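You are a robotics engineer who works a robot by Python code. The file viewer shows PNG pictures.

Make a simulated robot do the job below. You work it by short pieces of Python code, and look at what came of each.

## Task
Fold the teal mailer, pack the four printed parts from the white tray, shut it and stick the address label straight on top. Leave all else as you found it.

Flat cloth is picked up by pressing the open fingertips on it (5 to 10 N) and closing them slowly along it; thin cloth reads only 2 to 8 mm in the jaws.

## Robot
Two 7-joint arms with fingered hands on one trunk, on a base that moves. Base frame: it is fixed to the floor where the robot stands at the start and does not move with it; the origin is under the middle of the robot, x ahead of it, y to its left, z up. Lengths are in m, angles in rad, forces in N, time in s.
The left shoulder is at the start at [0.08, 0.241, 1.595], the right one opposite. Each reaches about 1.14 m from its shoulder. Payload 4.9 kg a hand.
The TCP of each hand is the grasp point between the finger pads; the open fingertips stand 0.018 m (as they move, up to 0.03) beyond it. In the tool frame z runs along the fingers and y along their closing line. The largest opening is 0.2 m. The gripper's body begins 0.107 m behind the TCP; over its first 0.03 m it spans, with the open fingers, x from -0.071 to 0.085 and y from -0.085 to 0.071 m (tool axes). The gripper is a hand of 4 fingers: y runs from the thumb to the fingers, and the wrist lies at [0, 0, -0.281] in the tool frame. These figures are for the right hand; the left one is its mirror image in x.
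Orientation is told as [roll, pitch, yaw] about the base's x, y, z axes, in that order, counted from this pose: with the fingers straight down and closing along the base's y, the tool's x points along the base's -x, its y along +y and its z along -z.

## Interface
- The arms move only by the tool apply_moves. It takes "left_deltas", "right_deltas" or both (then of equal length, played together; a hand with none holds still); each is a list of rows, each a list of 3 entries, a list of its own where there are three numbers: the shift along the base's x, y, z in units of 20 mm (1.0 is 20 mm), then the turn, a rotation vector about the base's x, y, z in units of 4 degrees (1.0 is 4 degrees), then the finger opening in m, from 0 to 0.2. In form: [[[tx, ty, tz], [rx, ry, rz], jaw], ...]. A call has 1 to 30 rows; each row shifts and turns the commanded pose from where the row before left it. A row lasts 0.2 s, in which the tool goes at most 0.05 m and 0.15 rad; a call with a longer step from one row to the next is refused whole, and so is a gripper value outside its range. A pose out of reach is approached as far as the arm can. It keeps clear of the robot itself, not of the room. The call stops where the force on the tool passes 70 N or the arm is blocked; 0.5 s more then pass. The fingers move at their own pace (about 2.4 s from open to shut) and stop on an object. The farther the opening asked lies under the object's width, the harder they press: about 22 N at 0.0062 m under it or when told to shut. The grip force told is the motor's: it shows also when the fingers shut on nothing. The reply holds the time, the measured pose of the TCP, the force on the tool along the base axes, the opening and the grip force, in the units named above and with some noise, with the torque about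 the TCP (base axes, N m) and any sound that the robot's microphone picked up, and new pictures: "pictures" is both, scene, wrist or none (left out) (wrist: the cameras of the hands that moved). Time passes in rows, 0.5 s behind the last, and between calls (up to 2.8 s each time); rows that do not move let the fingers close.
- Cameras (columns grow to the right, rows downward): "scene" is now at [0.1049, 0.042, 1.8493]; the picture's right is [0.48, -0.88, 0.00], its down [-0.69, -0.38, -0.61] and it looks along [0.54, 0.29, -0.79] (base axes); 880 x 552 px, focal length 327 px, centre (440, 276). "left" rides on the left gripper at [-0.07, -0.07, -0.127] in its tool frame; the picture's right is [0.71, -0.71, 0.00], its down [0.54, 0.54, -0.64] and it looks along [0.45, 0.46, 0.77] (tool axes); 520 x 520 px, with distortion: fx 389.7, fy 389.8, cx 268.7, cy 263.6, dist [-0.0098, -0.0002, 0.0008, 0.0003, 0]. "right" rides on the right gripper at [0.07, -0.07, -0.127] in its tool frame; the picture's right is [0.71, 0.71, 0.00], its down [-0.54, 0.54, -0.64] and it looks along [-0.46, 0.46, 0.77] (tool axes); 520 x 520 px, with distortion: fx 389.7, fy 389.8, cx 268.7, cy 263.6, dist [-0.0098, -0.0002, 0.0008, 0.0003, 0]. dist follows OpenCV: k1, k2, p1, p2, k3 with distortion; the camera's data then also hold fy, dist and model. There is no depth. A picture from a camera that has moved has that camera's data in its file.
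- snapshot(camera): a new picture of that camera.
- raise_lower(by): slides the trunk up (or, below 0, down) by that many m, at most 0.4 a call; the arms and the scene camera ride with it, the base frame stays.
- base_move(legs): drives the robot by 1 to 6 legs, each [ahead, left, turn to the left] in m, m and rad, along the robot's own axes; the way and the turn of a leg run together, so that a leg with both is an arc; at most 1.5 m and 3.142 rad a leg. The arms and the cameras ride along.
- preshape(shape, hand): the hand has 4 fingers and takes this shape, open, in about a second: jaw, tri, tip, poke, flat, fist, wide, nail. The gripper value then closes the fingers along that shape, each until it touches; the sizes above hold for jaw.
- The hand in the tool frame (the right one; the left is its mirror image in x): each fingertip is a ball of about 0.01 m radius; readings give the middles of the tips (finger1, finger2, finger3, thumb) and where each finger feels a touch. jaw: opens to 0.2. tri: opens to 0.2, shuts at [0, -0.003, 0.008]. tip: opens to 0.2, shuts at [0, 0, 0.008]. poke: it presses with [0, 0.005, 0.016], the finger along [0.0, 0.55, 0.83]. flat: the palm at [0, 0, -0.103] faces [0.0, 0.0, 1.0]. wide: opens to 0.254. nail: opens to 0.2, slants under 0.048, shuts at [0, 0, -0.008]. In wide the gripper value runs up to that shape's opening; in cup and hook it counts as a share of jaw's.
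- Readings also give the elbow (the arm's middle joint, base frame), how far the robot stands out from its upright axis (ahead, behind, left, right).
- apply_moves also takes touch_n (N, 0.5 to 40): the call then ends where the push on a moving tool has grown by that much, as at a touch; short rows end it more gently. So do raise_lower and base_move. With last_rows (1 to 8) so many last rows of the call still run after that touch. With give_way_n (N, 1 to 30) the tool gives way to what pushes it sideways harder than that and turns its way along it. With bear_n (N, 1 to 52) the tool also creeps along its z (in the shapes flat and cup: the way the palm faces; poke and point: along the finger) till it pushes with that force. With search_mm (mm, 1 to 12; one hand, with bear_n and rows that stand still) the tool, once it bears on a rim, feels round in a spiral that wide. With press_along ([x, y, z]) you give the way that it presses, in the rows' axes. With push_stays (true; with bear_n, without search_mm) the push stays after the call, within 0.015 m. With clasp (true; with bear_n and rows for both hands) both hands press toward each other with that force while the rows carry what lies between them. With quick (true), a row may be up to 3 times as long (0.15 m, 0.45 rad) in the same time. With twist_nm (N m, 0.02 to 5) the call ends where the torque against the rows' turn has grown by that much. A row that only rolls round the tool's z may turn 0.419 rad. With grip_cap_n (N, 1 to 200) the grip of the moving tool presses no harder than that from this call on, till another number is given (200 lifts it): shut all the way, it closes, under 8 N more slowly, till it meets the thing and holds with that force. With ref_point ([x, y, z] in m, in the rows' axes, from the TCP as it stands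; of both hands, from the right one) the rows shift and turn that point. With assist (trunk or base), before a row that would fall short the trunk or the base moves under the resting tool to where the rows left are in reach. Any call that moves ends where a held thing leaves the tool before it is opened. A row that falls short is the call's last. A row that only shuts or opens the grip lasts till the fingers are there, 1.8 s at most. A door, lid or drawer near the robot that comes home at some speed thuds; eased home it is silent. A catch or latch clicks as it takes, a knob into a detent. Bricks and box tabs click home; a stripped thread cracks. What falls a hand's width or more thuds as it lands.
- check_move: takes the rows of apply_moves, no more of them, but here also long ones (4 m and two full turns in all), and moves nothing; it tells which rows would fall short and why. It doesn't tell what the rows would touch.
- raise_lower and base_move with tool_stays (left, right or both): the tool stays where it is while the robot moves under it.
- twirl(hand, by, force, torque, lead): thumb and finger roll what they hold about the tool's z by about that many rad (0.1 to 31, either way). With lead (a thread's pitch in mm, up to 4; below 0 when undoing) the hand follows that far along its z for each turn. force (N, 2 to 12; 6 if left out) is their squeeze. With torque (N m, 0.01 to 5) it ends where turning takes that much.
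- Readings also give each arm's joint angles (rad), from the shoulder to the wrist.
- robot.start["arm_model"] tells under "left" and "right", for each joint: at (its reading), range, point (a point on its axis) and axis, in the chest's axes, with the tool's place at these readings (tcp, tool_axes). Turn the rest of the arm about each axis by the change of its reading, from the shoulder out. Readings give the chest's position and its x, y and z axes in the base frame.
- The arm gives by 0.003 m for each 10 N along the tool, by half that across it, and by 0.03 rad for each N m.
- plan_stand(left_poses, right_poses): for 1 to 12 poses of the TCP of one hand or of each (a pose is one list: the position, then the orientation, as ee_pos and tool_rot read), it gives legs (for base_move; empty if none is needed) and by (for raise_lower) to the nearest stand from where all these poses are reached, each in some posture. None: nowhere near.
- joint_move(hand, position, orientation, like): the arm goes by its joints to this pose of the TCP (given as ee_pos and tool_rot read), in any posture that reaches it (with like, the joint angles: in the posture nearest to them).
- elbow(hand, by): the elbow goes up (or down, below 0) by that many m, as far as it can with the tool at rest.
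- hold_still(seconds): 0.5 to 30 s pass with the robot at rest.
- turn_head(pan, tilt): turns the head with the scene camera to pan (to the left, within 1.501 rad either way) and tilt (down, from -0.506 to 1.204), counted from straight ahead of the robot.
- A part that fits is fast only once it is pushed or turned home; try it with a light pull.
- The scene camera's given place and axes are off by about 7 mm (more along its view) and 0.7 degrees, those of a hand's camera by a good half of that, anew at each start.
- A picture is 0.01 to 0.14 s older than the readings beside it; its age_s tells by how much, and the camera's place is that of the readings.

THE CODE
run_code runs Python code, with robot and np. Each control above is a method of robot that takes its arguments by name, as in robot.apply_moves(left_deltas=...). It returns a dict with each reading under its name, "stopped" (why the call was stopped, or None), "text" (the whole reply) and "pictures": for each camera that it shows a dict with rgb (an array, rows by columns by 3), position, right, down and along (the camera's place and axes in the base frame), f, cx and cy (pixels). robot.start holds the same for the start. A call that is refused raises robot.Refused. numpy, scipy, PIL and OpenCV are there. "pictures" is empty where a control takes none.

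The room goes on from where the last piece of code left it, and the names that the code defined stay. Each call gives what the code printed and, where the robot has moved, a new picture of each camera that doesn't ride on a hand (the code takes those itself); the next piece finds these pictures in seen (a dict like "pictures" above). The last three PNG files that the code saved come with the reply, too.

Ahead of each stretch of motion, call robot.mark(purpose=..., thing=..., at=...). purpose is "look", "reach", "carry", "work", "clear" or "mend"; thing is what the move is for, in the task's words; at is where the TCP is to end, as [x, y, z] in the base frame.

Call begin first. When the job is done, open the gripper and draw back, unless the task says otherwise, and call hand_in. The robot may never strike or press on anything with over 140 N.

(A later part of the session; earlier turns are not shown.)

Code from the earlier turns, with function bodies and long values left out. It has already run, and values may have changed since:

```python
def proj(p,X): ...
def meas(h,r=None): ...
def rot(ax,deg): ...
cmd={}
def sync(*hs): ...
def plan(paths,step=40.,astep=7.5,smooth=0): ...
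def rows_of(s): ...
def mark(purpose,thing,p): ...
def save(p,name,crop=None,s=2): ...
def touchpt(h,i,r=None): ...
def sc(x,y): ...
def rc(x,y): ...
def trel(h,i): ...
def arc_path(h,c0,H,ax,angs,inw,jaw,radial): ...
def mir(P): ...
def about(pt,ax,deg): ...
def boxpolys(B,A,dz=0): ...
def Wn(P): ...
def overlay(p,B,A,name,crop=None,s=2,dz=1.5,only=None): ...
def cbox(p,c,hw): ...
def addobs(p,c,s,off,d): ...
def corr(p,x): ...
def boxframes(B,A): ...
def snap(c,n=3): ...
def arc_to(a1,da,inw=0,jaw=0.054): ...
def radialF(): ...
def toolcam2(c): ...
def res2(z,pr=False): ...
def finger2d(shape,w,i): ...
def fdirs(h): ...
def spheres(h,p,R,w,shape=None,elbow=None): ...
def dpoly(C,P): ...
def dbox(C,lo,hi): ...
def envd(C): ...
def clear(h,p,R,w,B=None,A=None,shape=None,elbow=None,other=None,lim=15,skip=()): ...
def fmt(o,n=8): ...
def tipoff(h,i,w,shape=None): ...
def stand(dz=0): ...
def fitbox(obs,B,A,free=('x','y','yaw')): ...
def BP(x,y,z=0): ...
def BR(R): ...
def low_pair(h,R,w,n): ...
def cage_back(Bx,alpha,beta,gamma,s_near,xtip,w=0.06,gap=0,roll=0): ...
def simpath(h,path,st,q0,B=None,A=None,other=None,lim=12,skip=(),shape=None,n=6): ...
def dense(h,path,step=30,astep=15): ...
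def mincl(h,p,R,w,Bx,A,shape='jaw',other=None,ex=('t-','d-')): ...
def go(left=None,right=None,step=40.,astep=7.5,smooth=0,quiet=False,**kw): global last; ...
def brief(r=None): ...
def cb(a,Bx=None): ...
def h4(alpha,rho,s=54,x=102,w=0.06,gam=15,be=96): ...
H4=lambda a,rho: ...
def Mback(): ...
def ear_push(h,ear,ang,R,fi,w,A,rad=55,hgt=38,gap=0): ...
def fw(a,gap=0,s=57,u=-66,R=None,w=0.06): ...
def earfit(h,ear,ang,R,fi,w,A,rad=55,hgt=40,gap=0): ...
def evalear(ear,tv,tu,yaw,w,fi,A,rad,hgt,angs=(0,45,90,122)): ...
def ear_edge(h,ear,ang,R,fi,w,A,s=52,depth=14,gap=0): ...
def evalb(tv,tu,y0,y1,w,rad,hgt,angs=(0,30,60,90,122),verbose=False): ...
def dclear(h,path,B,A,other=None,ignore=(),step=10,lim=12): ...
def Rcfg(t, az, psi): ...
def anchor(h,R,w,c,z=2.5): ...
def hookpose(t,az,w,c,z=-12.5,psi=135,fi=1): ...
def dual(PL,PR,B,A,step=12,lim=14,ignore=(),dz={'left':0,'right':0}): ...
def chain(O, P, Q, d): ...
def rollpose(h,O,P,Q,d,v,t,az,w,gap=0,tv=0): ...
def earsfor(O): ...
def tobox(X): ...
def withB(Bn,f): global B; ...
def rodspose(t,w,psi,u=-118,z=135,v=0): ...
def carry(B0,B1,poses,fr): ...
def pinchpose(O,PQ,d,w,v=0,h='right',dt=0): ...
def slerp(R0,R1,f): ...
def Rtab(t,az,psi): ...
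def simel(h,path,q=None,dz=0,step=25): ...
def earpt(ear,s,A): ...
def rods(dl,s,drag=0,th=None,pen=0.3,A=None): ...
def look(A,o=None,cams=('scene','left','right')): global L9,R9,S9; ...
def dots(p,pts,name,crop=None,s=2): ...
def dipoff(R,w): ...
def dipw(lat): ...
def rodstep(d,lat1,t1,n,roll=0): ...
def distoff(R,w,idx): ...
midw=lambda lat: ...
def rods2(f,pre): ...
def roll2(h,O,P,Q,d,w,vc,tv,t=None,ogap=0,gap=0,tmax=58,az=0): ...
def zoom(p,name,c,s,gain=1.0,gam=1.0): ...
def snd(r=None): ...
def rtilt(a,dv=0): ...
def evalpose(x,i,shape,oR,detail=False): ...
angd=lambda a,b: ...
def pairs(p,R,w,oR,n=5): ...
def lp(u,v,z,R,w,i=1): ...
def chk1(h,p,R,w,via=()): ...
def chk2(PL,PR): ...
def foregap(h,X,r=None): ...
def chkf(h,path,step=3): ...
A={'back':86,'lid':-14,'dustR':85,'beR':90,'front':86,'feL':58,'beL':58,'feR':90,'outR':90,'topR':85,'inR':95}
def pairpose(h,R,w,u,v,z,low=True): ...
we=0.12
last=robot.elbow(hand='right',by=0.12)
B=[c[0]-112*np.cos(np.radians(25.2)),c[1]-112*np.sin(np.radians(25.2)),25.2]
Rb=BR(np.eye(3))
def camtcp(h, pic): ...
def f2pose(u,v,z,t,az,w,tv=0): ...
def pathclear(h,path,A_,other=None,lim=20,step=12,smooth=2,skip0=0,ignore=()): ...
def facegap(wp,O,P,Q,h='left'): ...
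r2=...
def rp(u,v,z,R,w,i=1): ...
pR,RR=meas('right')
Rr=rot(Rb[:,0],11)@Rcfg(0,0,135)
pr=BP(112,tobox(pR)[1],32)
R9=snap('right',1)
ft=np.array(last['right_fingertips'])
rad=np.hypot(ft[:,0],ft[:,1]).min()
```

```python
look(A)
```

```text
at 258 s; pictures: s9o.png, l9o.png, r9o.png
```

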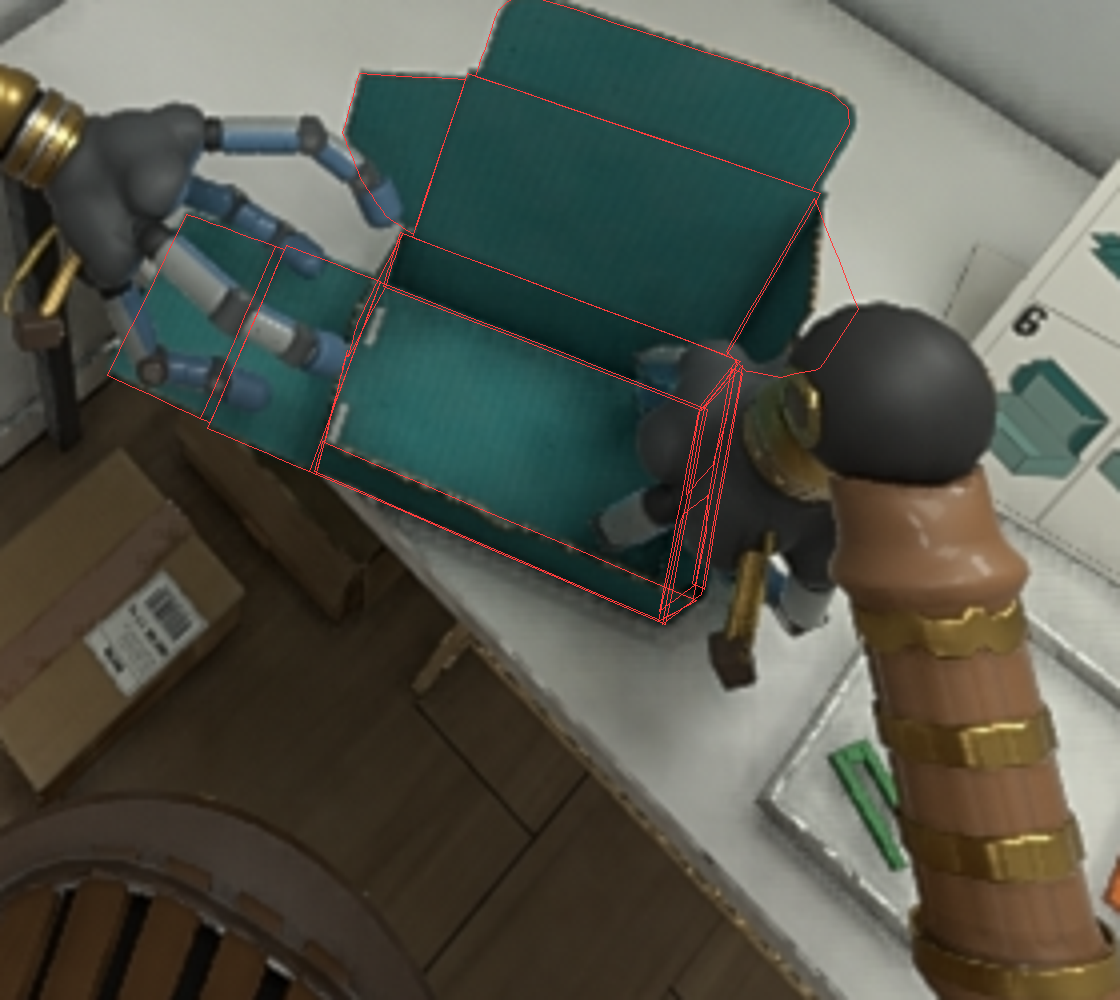

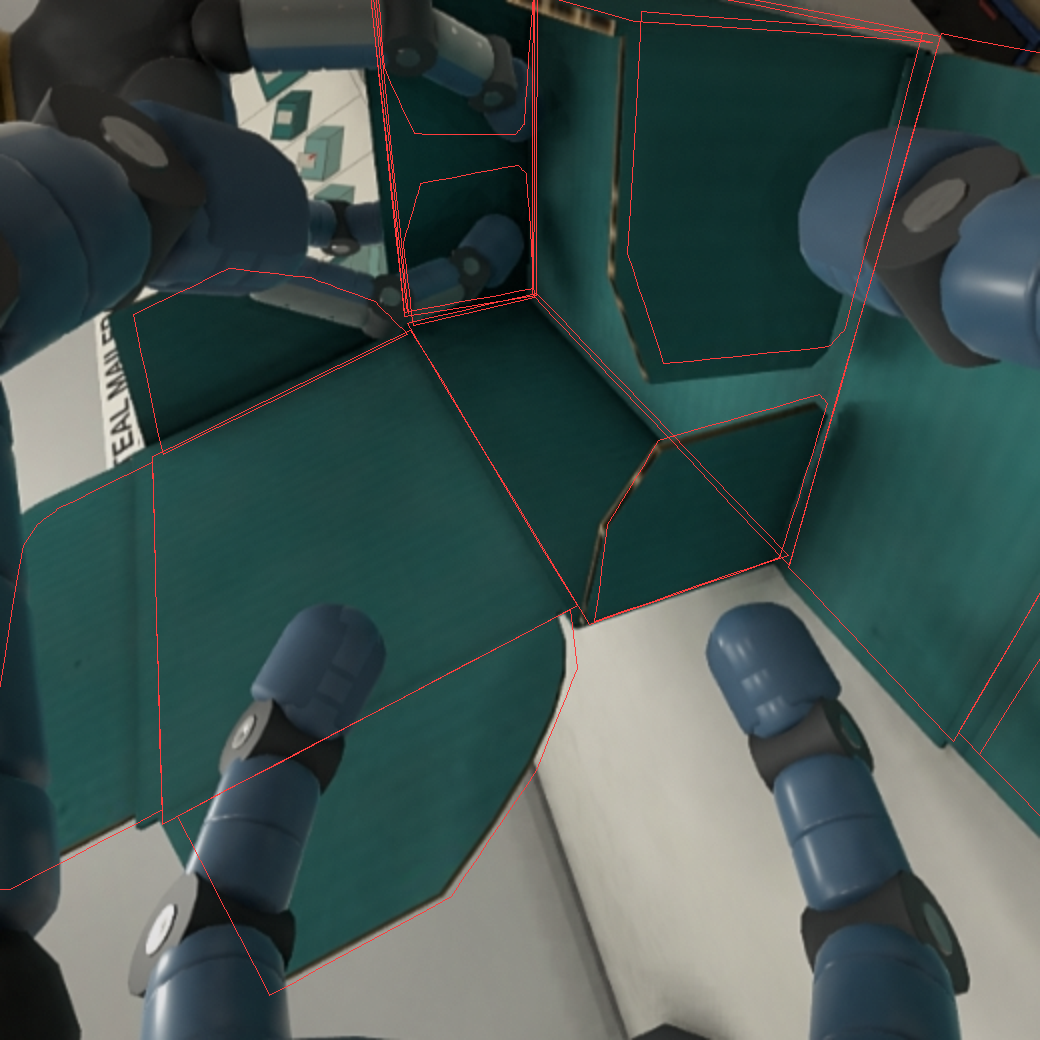

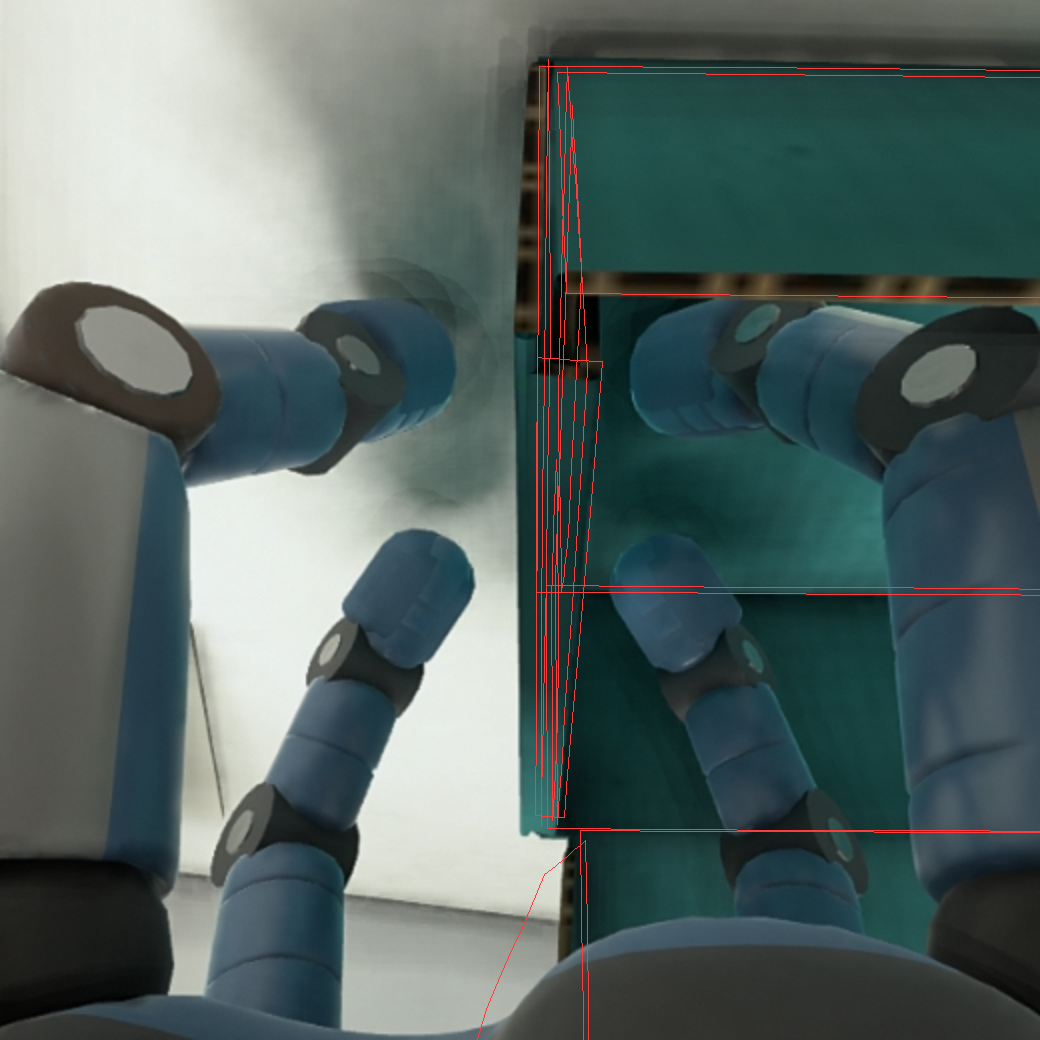

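```python
c=BP(1.5,0.3,0);B=[c[0],c[1],25.2];A.update(dustR=80)
last=robot.raise_lower(by=0.09,tool_stays='left');brief();print({k:v for k,v in last.items() if k not in robot.start and 'touch' not in k})
sync('left','right');cmd['left'][2]=we;cmd['right'][2]=0.06
print(last['chest position'],last['left_joint angles'])
S9=snap('scene',3);print(proj(S9,Wn(BP(0,0,0))))
o8=(385,285,665,535);look(A)
```

```text
t=259.8 
 L p[ -21.1 -129.   102.6] z[ 0.84  0.4  -0.37] F[-0.8 -0.7 -0.7] w0.1204 g0.0 el[ -44. -596.  265.] 
 R p[216.5  -8.9 121.6] z[-0.08  0.17 -0.98] F[0.4 0.1 0.1] w0.0610 g0.0 el[ 561. -288.  272.] 
{'stops so far': 3}
[0.2594, 0.0256, 1.5543] [-0.768, -0.227, 0.939, 1.669, 1.368, -1.628, -0.85]
[521.5255 391.556 ]
at 260 s; pictures: scene, s9o.png, l9o.png, r9o.png
```

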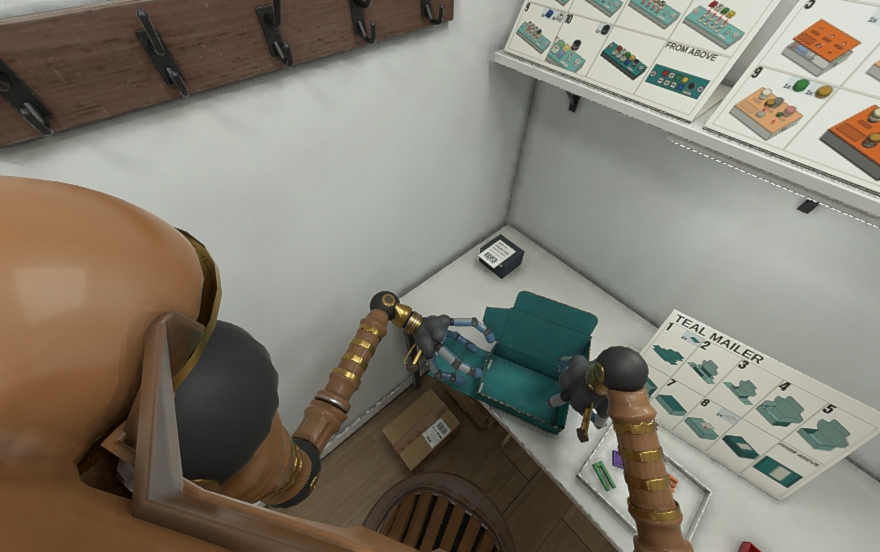

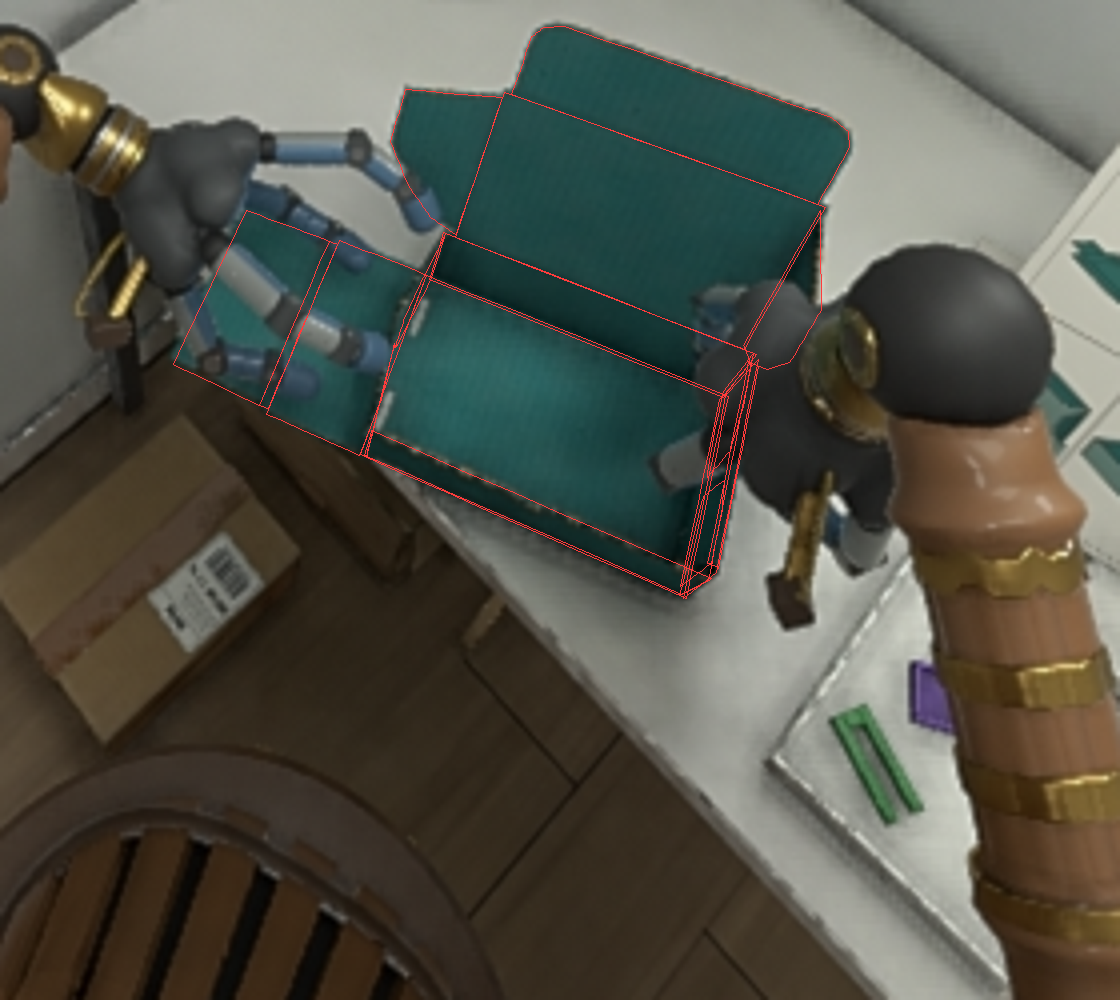

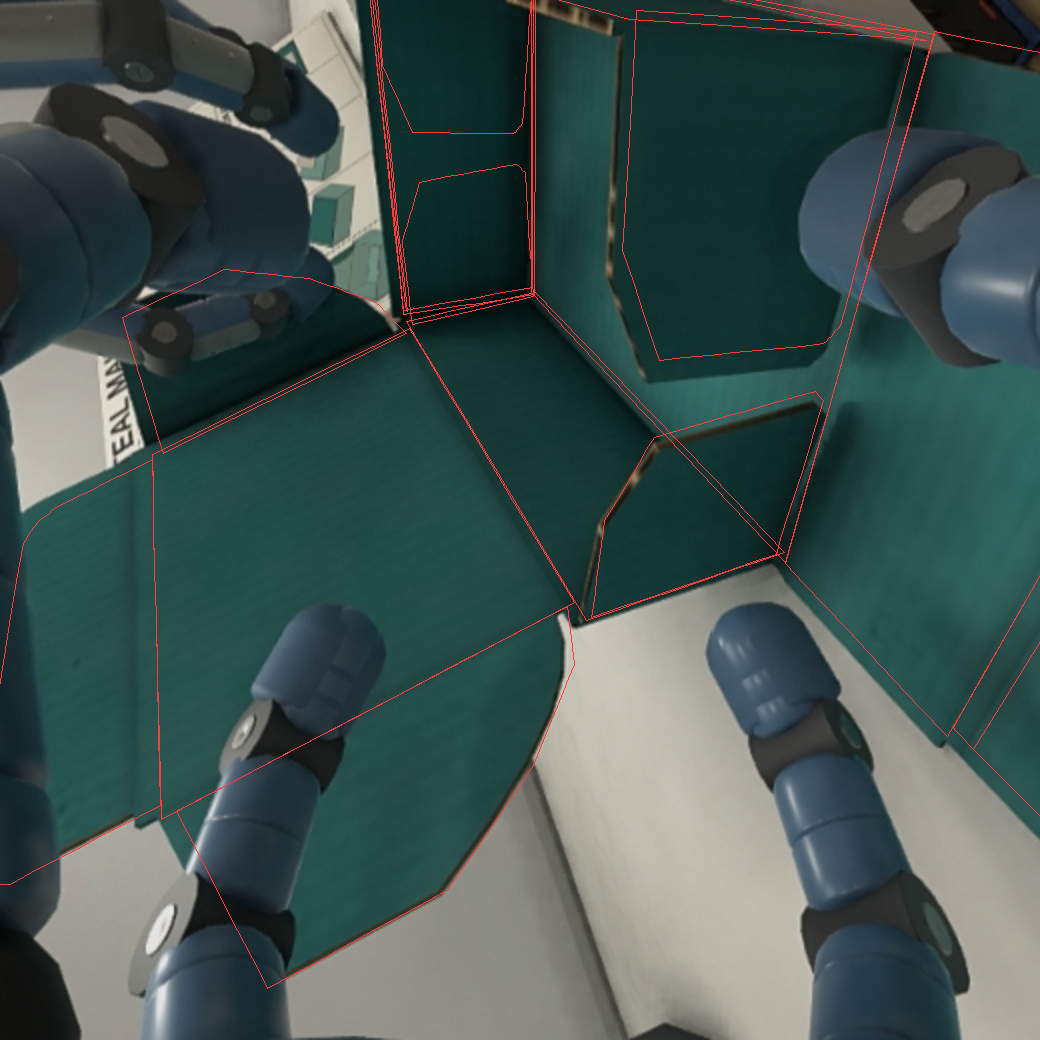

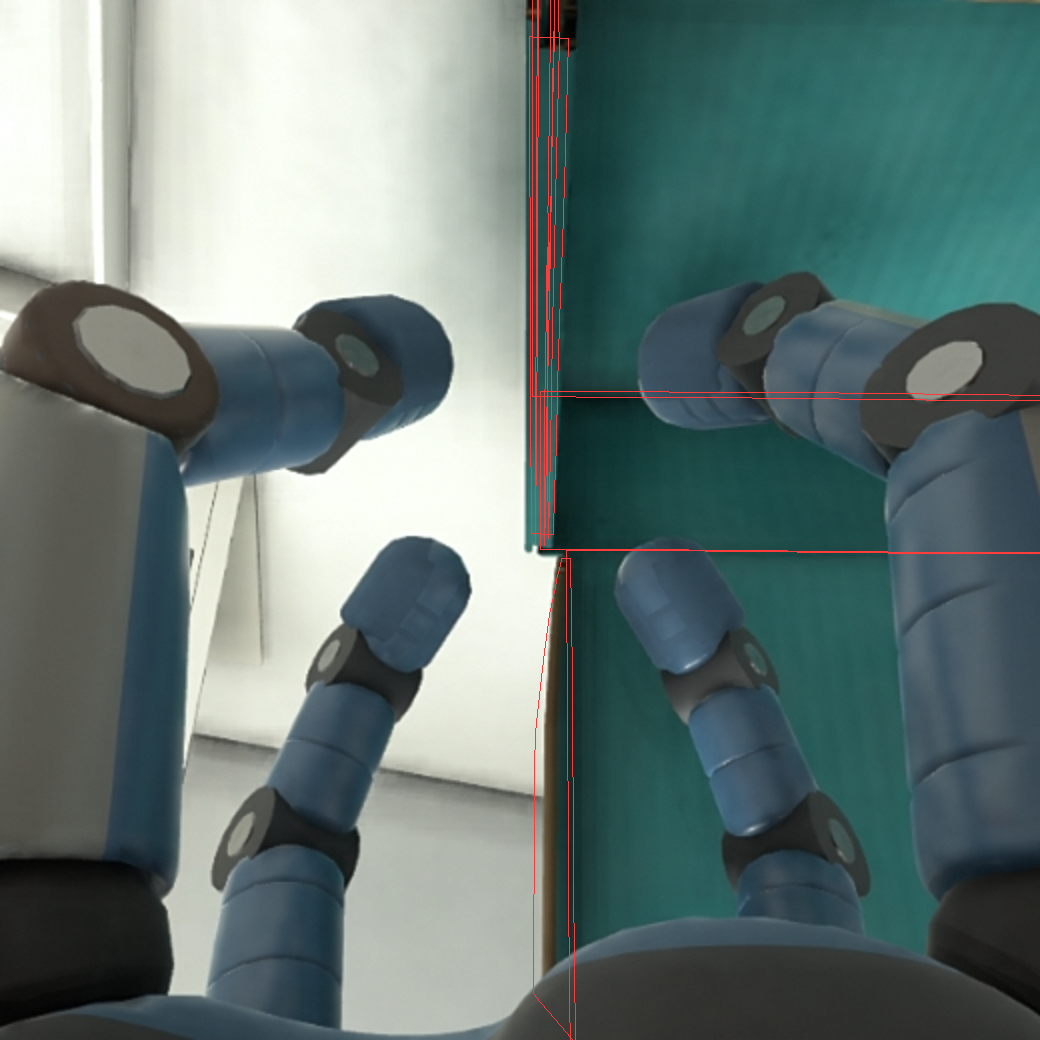

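```python
A.update(dustR=83);Rb=BR(np.eye(3))
Lr=[roll2('left',*s_,2,6) for s_ in r2]
oL=np.vstack([spheres('left',*x[0])[0] for x in Lr[::2]+Lr[-1:]])
res=[]
for u in (20,32,44):
  for v in (-12,-4):
    for t in (12,20,28):
      for tv in (8,14,20):
        R=rot(Rb[:,0],tv)@Rcfg(t,0,135);w=0.024
        o=np.array([R@tipoff('right',i,w) for i in range(4)]);p=BP(u,v,14-o[:,2].min())
        c=clear('right',p,R,w,B,A,None,None,oL,lim=60,skip=('base','table'))
        c={k:(x-15 if 'hand' in k else x) for k,x in c.items()}
        res.append((min(c.values()),u,v,t,tv,fmt(c,4)))
for r in sorted(res,key=lambda r:-r[0])[:10]: print(r[1:])
```

```text
(20, -4, 28, 14, 'f4p-topR:2 f4p-inR:2 palm-dustR:3 f4p-feR:7')
(32, -4, 20, 14, 'f4p-topR:1 f4p-inR:1 palm-hand:2 f3p-inR:5')
(20, -12, 28, 14, 'f1p-front:1 f4p-topR:2 f4p-inR:2 f1m-front:3')
(20, -12, 28, 8, 'palm-dustR:1 f4p-topR:3 f4p-inR:3 f4p-front:7')
(20, -4, 28, 20, 'f4p-topR:0 f4p-inR:0 f1p-front:2 f4p-feR:5')
(32, -12, 20, 8, 'palm-hand:0 f4p-topR:1 f4p-inR:1 f3p-inR:4')
(32, -12, 20, 14, 'f1p-front:-1 f4p-topR:1 f4p-inR:1 f4p-front:3')
(32, -4, 20, 20, 'f4p-topR:-1 f4p-inR:-1 f1p-front:2 f4p-feR:4')
(20, -4, 20, 20, 'palm-hand:-1 f1p-front:2 f4p-front:5 f1m-front:7')
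(32, -4, 20, 8, 'palm-hand:-2 palm-dustR:1 f4p-topR:1 f4p-inR:1')
at 260 s; pictures: none, as the robot has not moved
```

```python
r2=[(88,11,11,61,.06),(90,21,21,56,.08),(90,33,33,50,.10),(90,45,45,46,.10),(90,51,51,46,.092),(90,56,56,46,.084),(90,62,62,46,.076),(90,67,67,46,.068),(90,73,73,46,.060),(90,78,78,46,.050),(90,84,84,46,.037),(90,90,90,46,.024)]
Lr=[roll2('left',*s_,2,6) for s_ in r2]
for x in Lr: print(x[2],fmt(clear('left',*x[0],B,{**A,**x[1]},lim=14,skip=('inL','outL','topL','feL','beL')),4))
oL=np.vstack([spheres('left',*x[0])[0] for x in Lr])
Ra=rot(Rb[:,0],12)@Rcfg(19,0,135);wa=0.024
o=np.array([Ra@tipoff('right',i,wa) for i in range(4)]);pa=BP(24,-5,14-o[:,2].min());print((o[:,2]-o[:,2].min()).round())
print(fmt(clear('right',pa,Ra,wa,B,A,None,None,oL,lim=40,skip=('base','table')),8))
pr0=tobox(meas('right')[0]);print(pr0)
PR=[(BP(104,-22,116),slerp(meas('right')[1],Ra,0.15),wa),(BP(30,-14,104),slerp(meas('right')[1],Ra,0.6),wa),(pa+[0,0,40],Ra,wa),(pa+[0,0,4],Ra,wa)]
PH=[f2pose(-175,-90,138,72,-6,.13),f2pose(-222,-120,50,78,-13,.13),f2pose(-243,-108,-27,80,-15,.13),rollpose('left',0,0,0,56,-56,80,-15,.13,gap=13)[0]]
print('R',fmt(pathclear('right',PR,A,ignore=('base','table')),8));print('L',fmt(pathclear('left',PH,A),8));simel('left',PH);simel('right',PR)
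seq=plan({'left':PH,'right':PR},36,6.5,1);r=robot.check_move(left_deltas=rows_of(seq['left']),right_deltas=rows_of(seq['right']));print(len(seq['left']),r['text'][:200])
```

```text
t58 ogap6.4 [[-9, 141], [-9, 147], [21, 99], [21, 93]] 
t53 ogap0.0 [[-31, 129], [-31, 136], [12, 80], [12, 73]] 
t48 ogap-0.0 [[-45, 110], [-45, 119], [11, 55], [11, 47]] 
t43 ogap0.0 [[-51, 89], [-51, 98], [12, 41], [12, 32]] 
t36 ogap-0.0 [[-53, 79], [-53, 87], [11, 41], [11, 33]] 
t29 ogap-0.0 [[-53, 70], [-53, 78], [11, 42], [11, 35]] 
t24 ogap0.0 [[-51, 60], [-51, 67], [12, 40], [12, 33]] 
t18 ogap0.0 [[-48, 52], [-48, 59], [12, 39], [12, 32]] 
t19 ogap-0.0 [[-42, 43], [-42, 49], [12, 31], [12, 25]] f4t-table:14
t16 ogap-0.0 [[-36, 37], [-36, 42], [12, 29], [12, 24]] f4t-table:13 f4t-base:13
t13 ogap0.0 [[-28, 31], [-28, 35], [12, 27], [12, 22]] f4t-table:11 f4t-base:12
t15 ogap0.0 [[-19, 24], [-19, 27], [12, 19], [12, 16]] f4t-table:5 f4t-base:6 f3t-table:8 f3t-base:9
[10. 16.  6.  0.]
f1p-front:8 f4p-topR:10 f4p-inR:10 f4p-front:11 f1m-front:12 palm-dustR:12 f3p-inR:13 f3p-topR:13
[112.0156   1.2136 121.6   ]
R f3p-dustR:8 f1p-front:9 f4p-topR:10 f4p-inR:10 f3m-dustR:11 f4p-front:12 palm-dustR:12 f1m-front:12
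L f2m-inL:4 f2d-inL:6 f2t-inL:11 f3m-inL:20
left max err 0.0 q4max 1.80 q6min -1.59 q7 -1.53..-0.86 elbow u -50..-19 wrist u min -277
right max err 0.0 q4max 2.14 q6min -1.79 q7 -0.30..-0.22 elbow u 556..587 wrist u min 222
14 every row is in reach
left fingertips at the last pose, as now bent (base frame): [[0.401, 0.369, 0.821], [0.457, 0.451, 0.822], [0.442, 0.461, 0.725], [0.387, 0.38, 0.724]]
right fingertips at the la
at 260 s; pictures: scene
```

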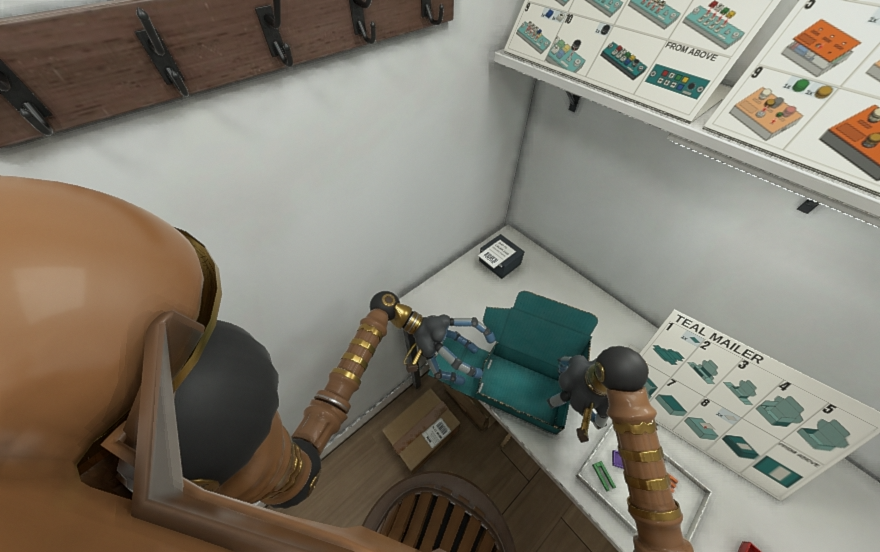

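```python
mark('reach','teal mailer: left flap (left hand) and floor (right hand)',PH[-1][0])
go(left=[w_+(36,) for w_ in PH[:3]]+[PH[3]+(20,)],right=[w_+(30,) for w_ in PR[:3]]+[PR[3]+(14,)],astep=6.5,smooth=1);snd()
mark('work','teal mailer: hold its floor down',pa)
go(right=[(None,)]*5,bear_n=14,press_along=[0,0,-1],push_stays=True);cmd['right'][2]=wa
look(A)
```

```text
t=263.1 
 L p[ -67.  -268.2  -75.9] z[ 0.75  0.63 -0.18] F[-0.3 -0.3  0.3] w0.1291 g0.0 el[ -48. -629.  272.] 
 R p[139.1 -52.9  33.8] z[-0.38  0.04 -0.92] F[ 0.1 -0.   0.8] w0.0240 g0.0 el[ 587. -304.  279.] 
SOUND: []
t=264.6 
 L p[ -66.6 -268.8  -76.4] z[ 0.75  0.63 -0.18] F[-0.1 -0.  -0. ] w0.1291 g0.0 el[ -52. -627.  270.] 
 R p[139.4 -51.5  26.1] z[-0.38  0.04 -0.92] F[ 2.5 -1.6  8. ] w0.0245 g0.0 el[ 586. -308.  277.] touch [None, None, None, [150.0, -50.0, 4.0]]
at 265 s; pictures: scene, s9o.png, l9o.png, r9o.png
```

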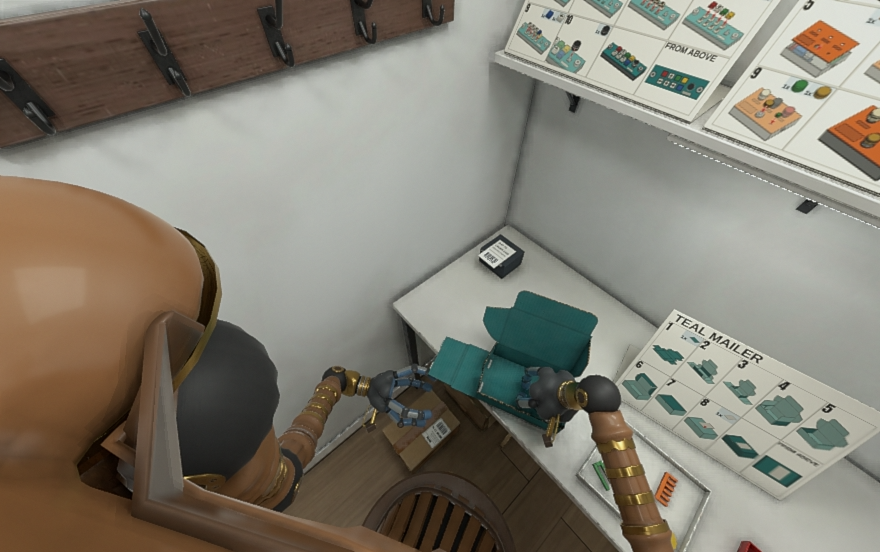

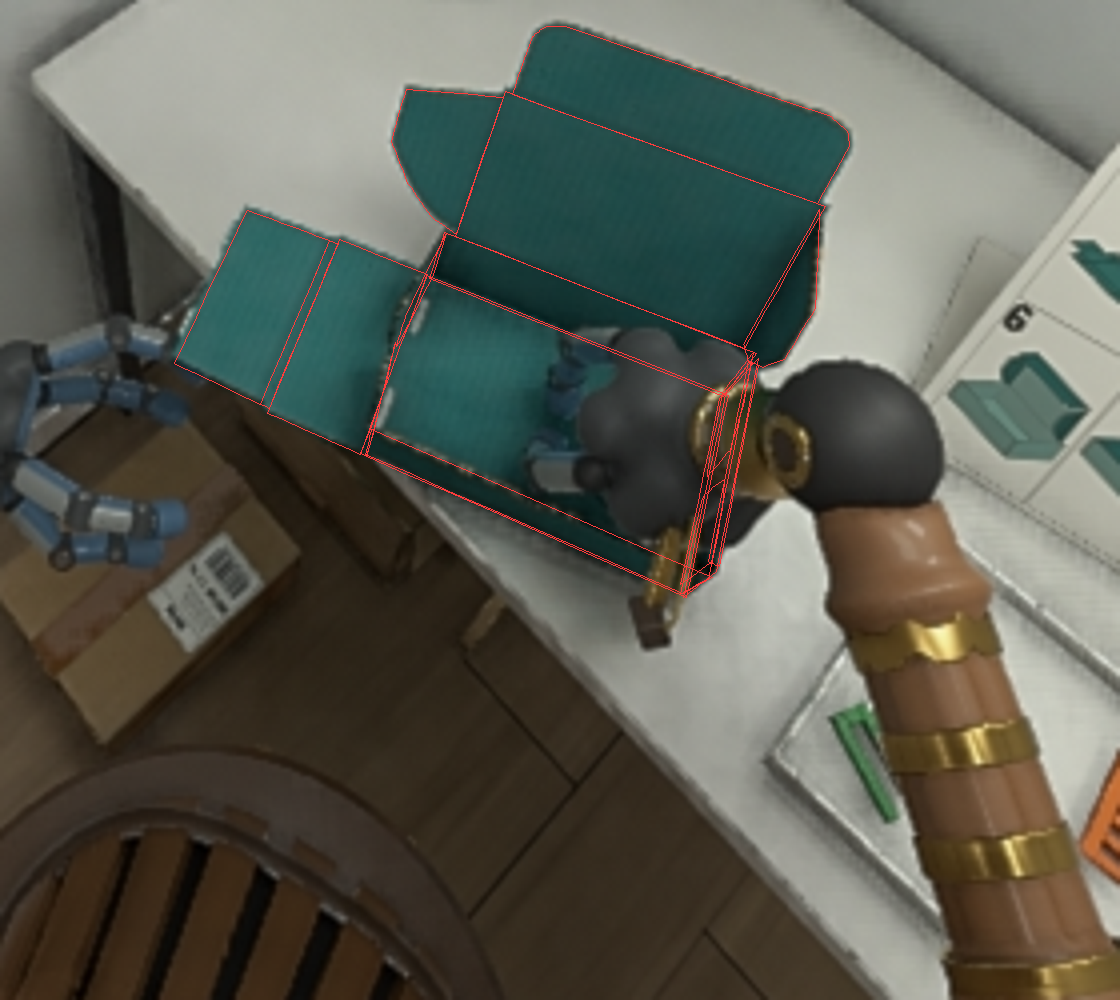

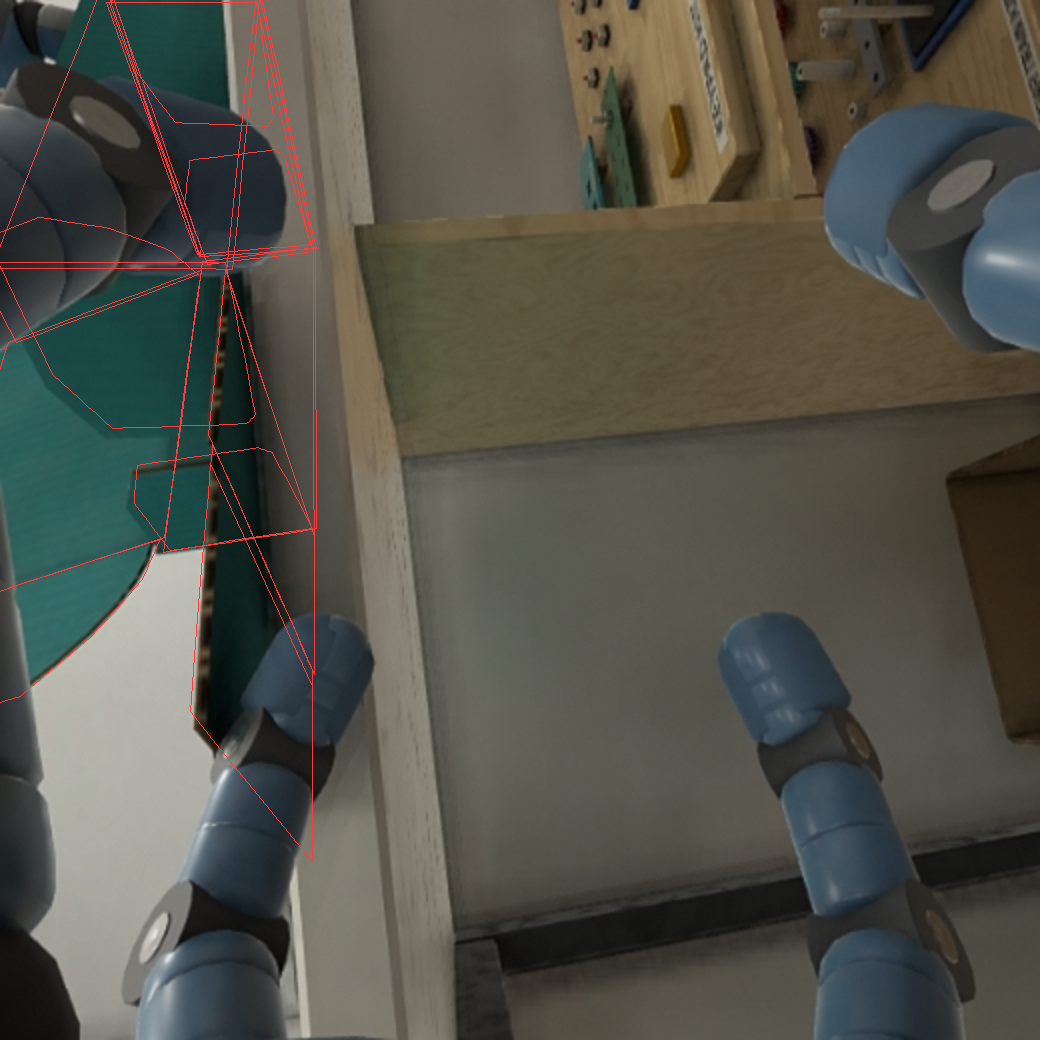

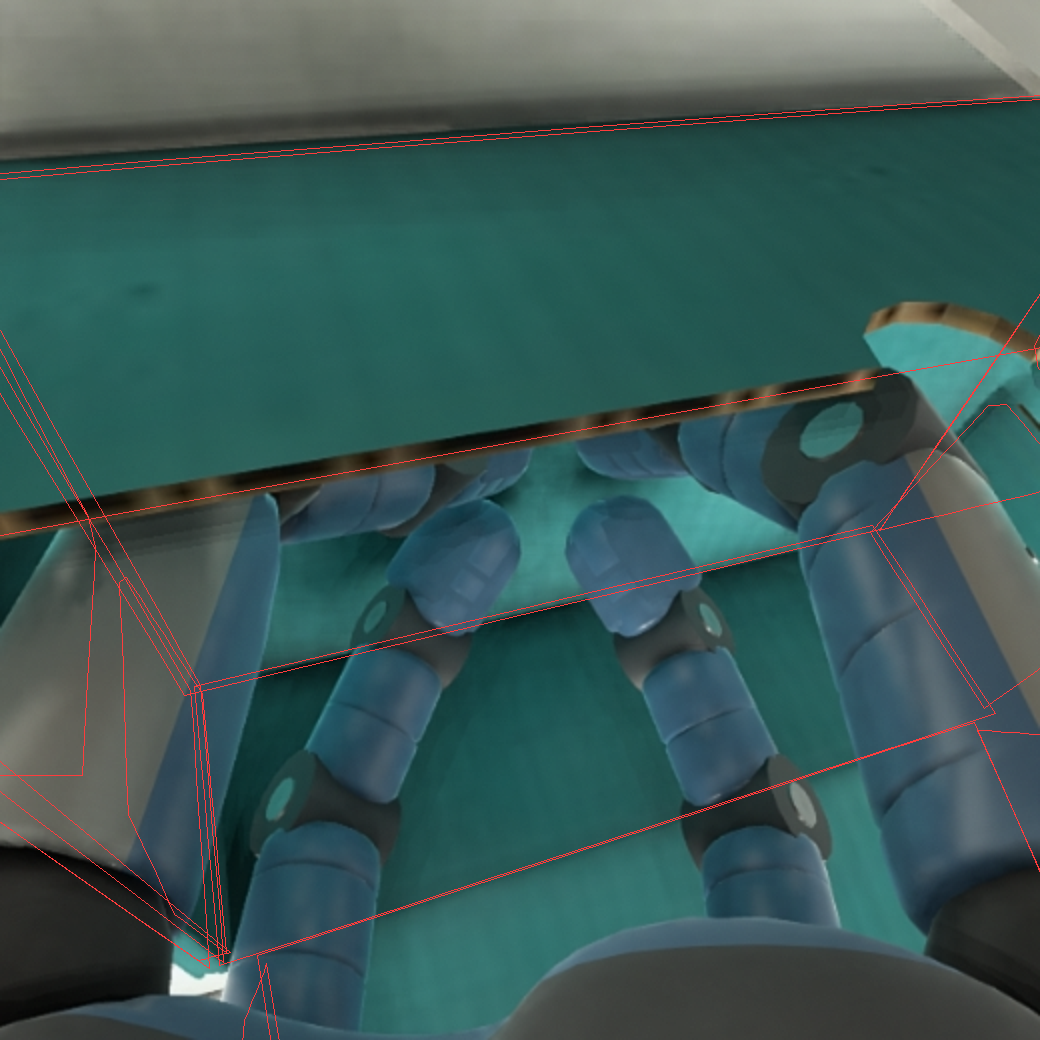

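```python
specs=[(10,3,3,55,-56,80,-15,.13,0),(25,4,4,55,-56,76,-14,.12,0),(40,4,4,55,-56,70,-9,.11,4),(52,4,4,55,-52,64,-2,.10,9)]
W_=[rollpose('left',*s_[:8],tv=s_[8]) for s_ in specs]
mark('work','teal mailer: raise the left flap',W_[-1][0][0])
go(left=[w_[0] for w_ in W_],step=18,astep=5,smooth=1);snd()
A.update(W_[-1][1]);look(A)
```

```text
t=267.9 
 L p[ -51.7 -236.6   64. ] z[ 0.77  0.47 -0.43] F[-0.6  1.  -1.6] w0.0992 g0.1 el[ -65. -715.  301.] touch [None, [-37.0, -188.0, 113.0], None, None]
 R p[138.6 -51.5  28.6] z[-0.38  0.05 -0.92] F[-1.8  2.6 13.4] w0.0238 g0.1 el[ 586. -308.  277.] touch [None, None, None, [152.0, -51.0, 3.0]]
SOUND: []
at 268 s; pictures: scene, s9o.png, l9o.png, r9o.png
```

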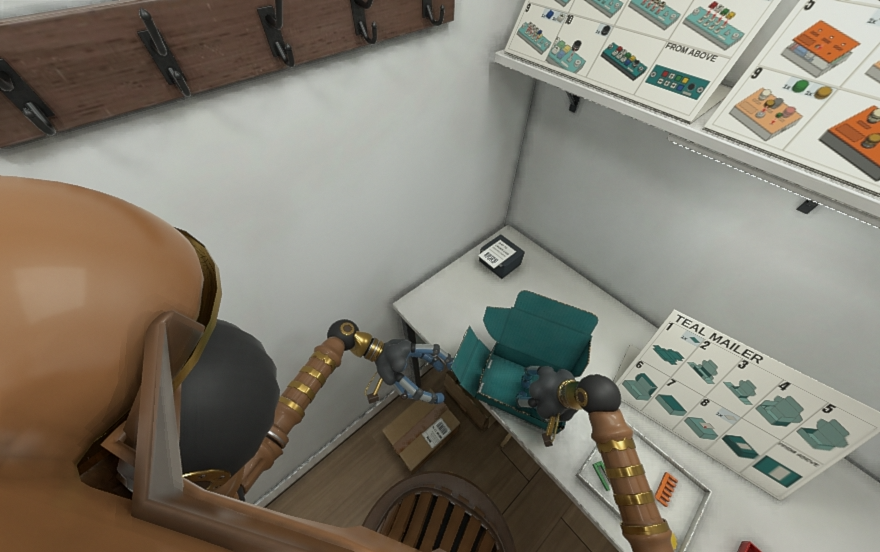

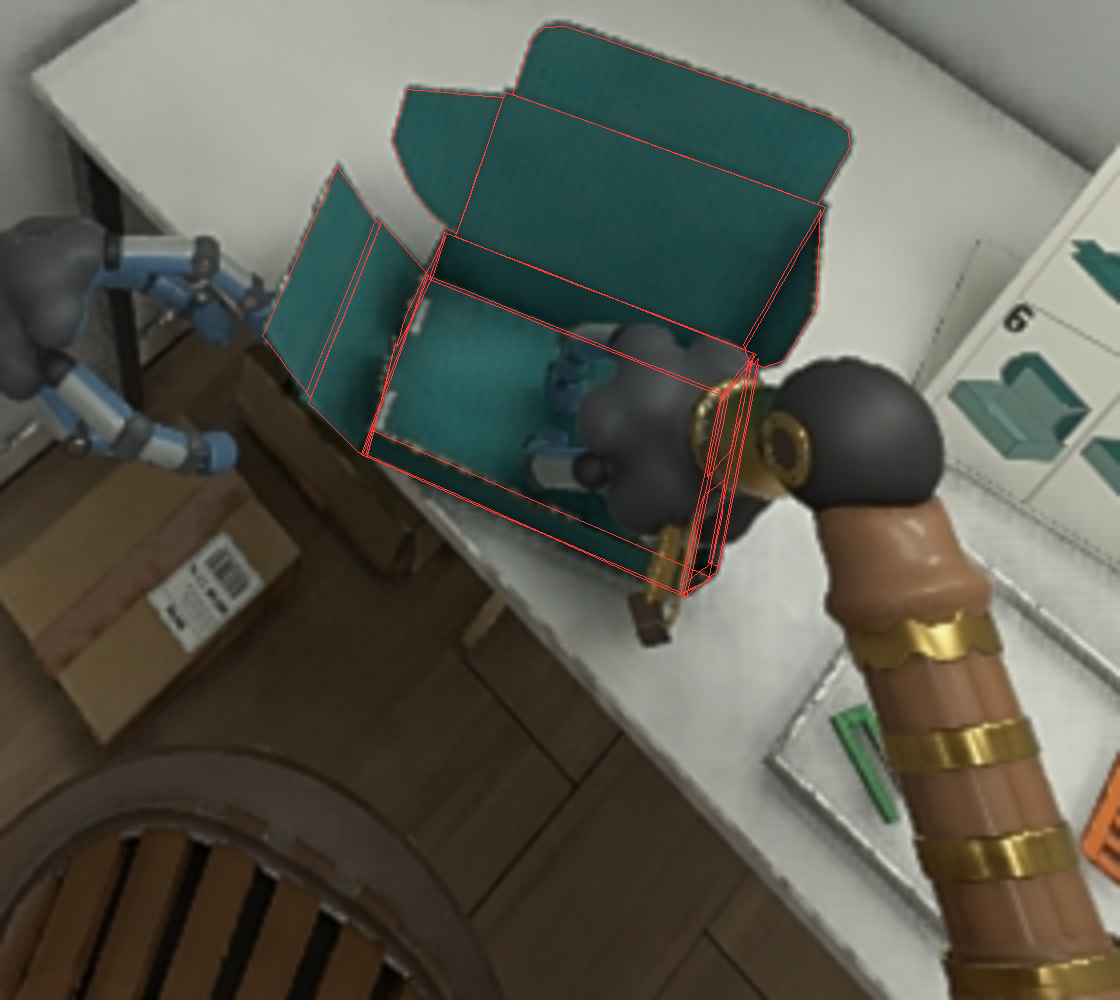

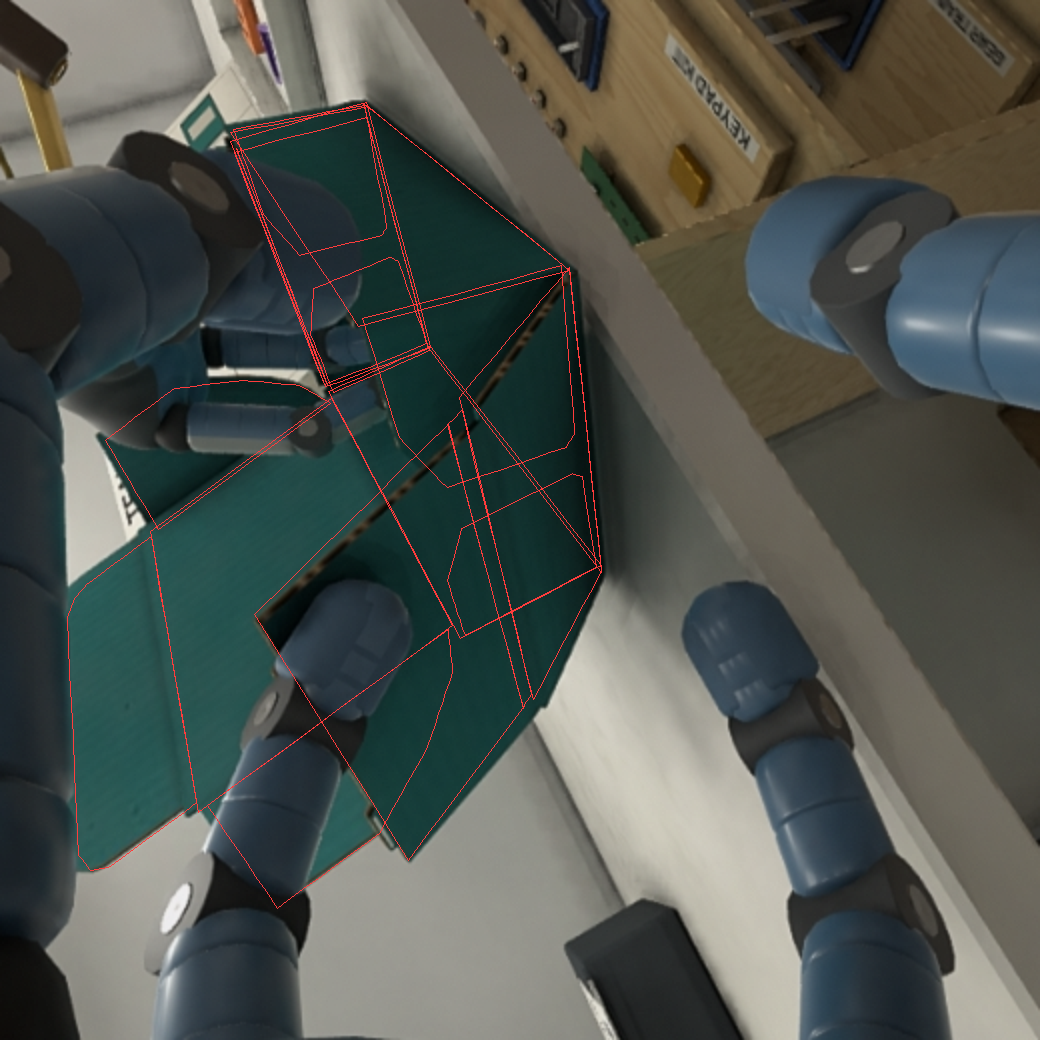

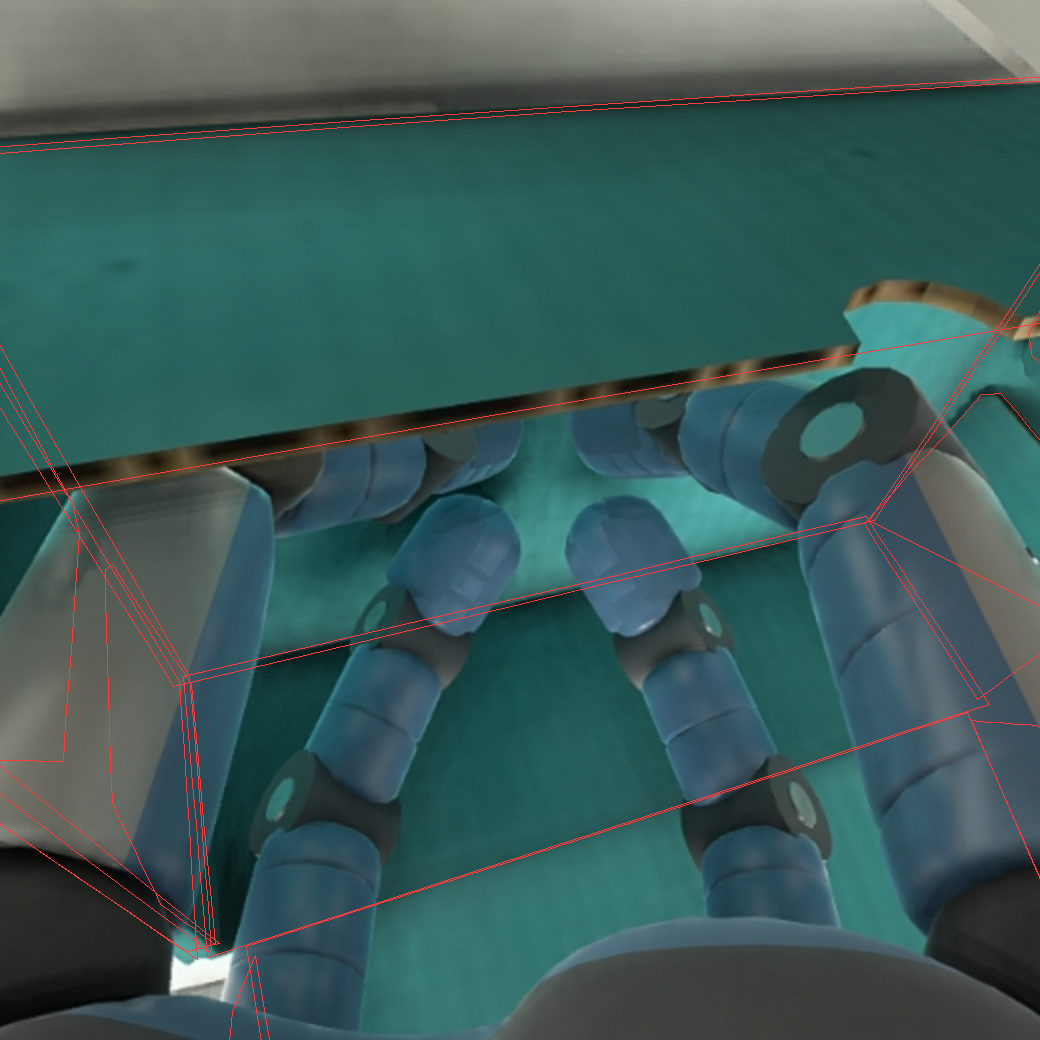

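```python
specs=[(58,4,4,55,-25,62,2,.09,11),(66,4,4,56,12,60,3,.08,11),(77,4,4,58,30,58,1,.07,9),(86,5,5,60,30,58,0,.06,7)]
W_=[rollpose('left',*s_[:8],tv=s_[8]) for s_ in specs]
for s_,w_ in zip(specs,W_): print(facegap(w_[0],*s_[:3]),fmt(clear('left',*w_[0],B,{**A,**w_[1]},lim=14,skip=('inL',)),4))
P=[w_[0]+(20,) for w_ in W_]+[x[0]+(12,) for x in Lr[:2]]
simel('left',P)
mark('work','teal mailer: roll the left flap over the ears',P[-1][0])
go(left=P,astep=5,smooth=1);snd()
A.update(Lr[1][1]);look(A)
```

```text
[(9, 43, -101, 99), (0, 55, -25, 113), (61, 8, -11, 46), (69, -4, -87, 31)] 
[(7, 44, -57, 110), (0, 56, 12, 124), (50, 8, 26, 64), (58, -4, -44, 51)] 
[(2, 48, -33, 125), (0, 58, 30, 135), (38, 8, 39, 82), (40, -2, -24, 72)] 
[(-1, 53, -26, 134), (0, 60, 30, 141), (25, 10, 36, 93), (24, 3, -20, 86)] 
left max err 0.0 q4max 1.88 q6min -1.56 q7 -1.09..-0.67 elbow u -70..-58 wrist u min -274
t=271.0 
 L p[  13.5 -104.3  110.9] z[ 0.69  0.4  -0.6 ] F[-3.3 -0.5  1.5] w0.0819 g1.1 el[ -62. -612.  269.] touch [[64.0, -128.0, 122.0], None, None, [25.0, -140.0, 68.0]]
 R p[138.9 -51.9  28.6] z[-0.38  0.05 -0.92] F[-0.2  1.1 12.8] w0.0255 g0.1 el[ 586. -308.  277.] touch [None, None, None, [152.0, -52.0, 3.0]]
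SOUND: []
at 271 s; pictures: scene, s9o.png, l9o.png, r9o.png
```

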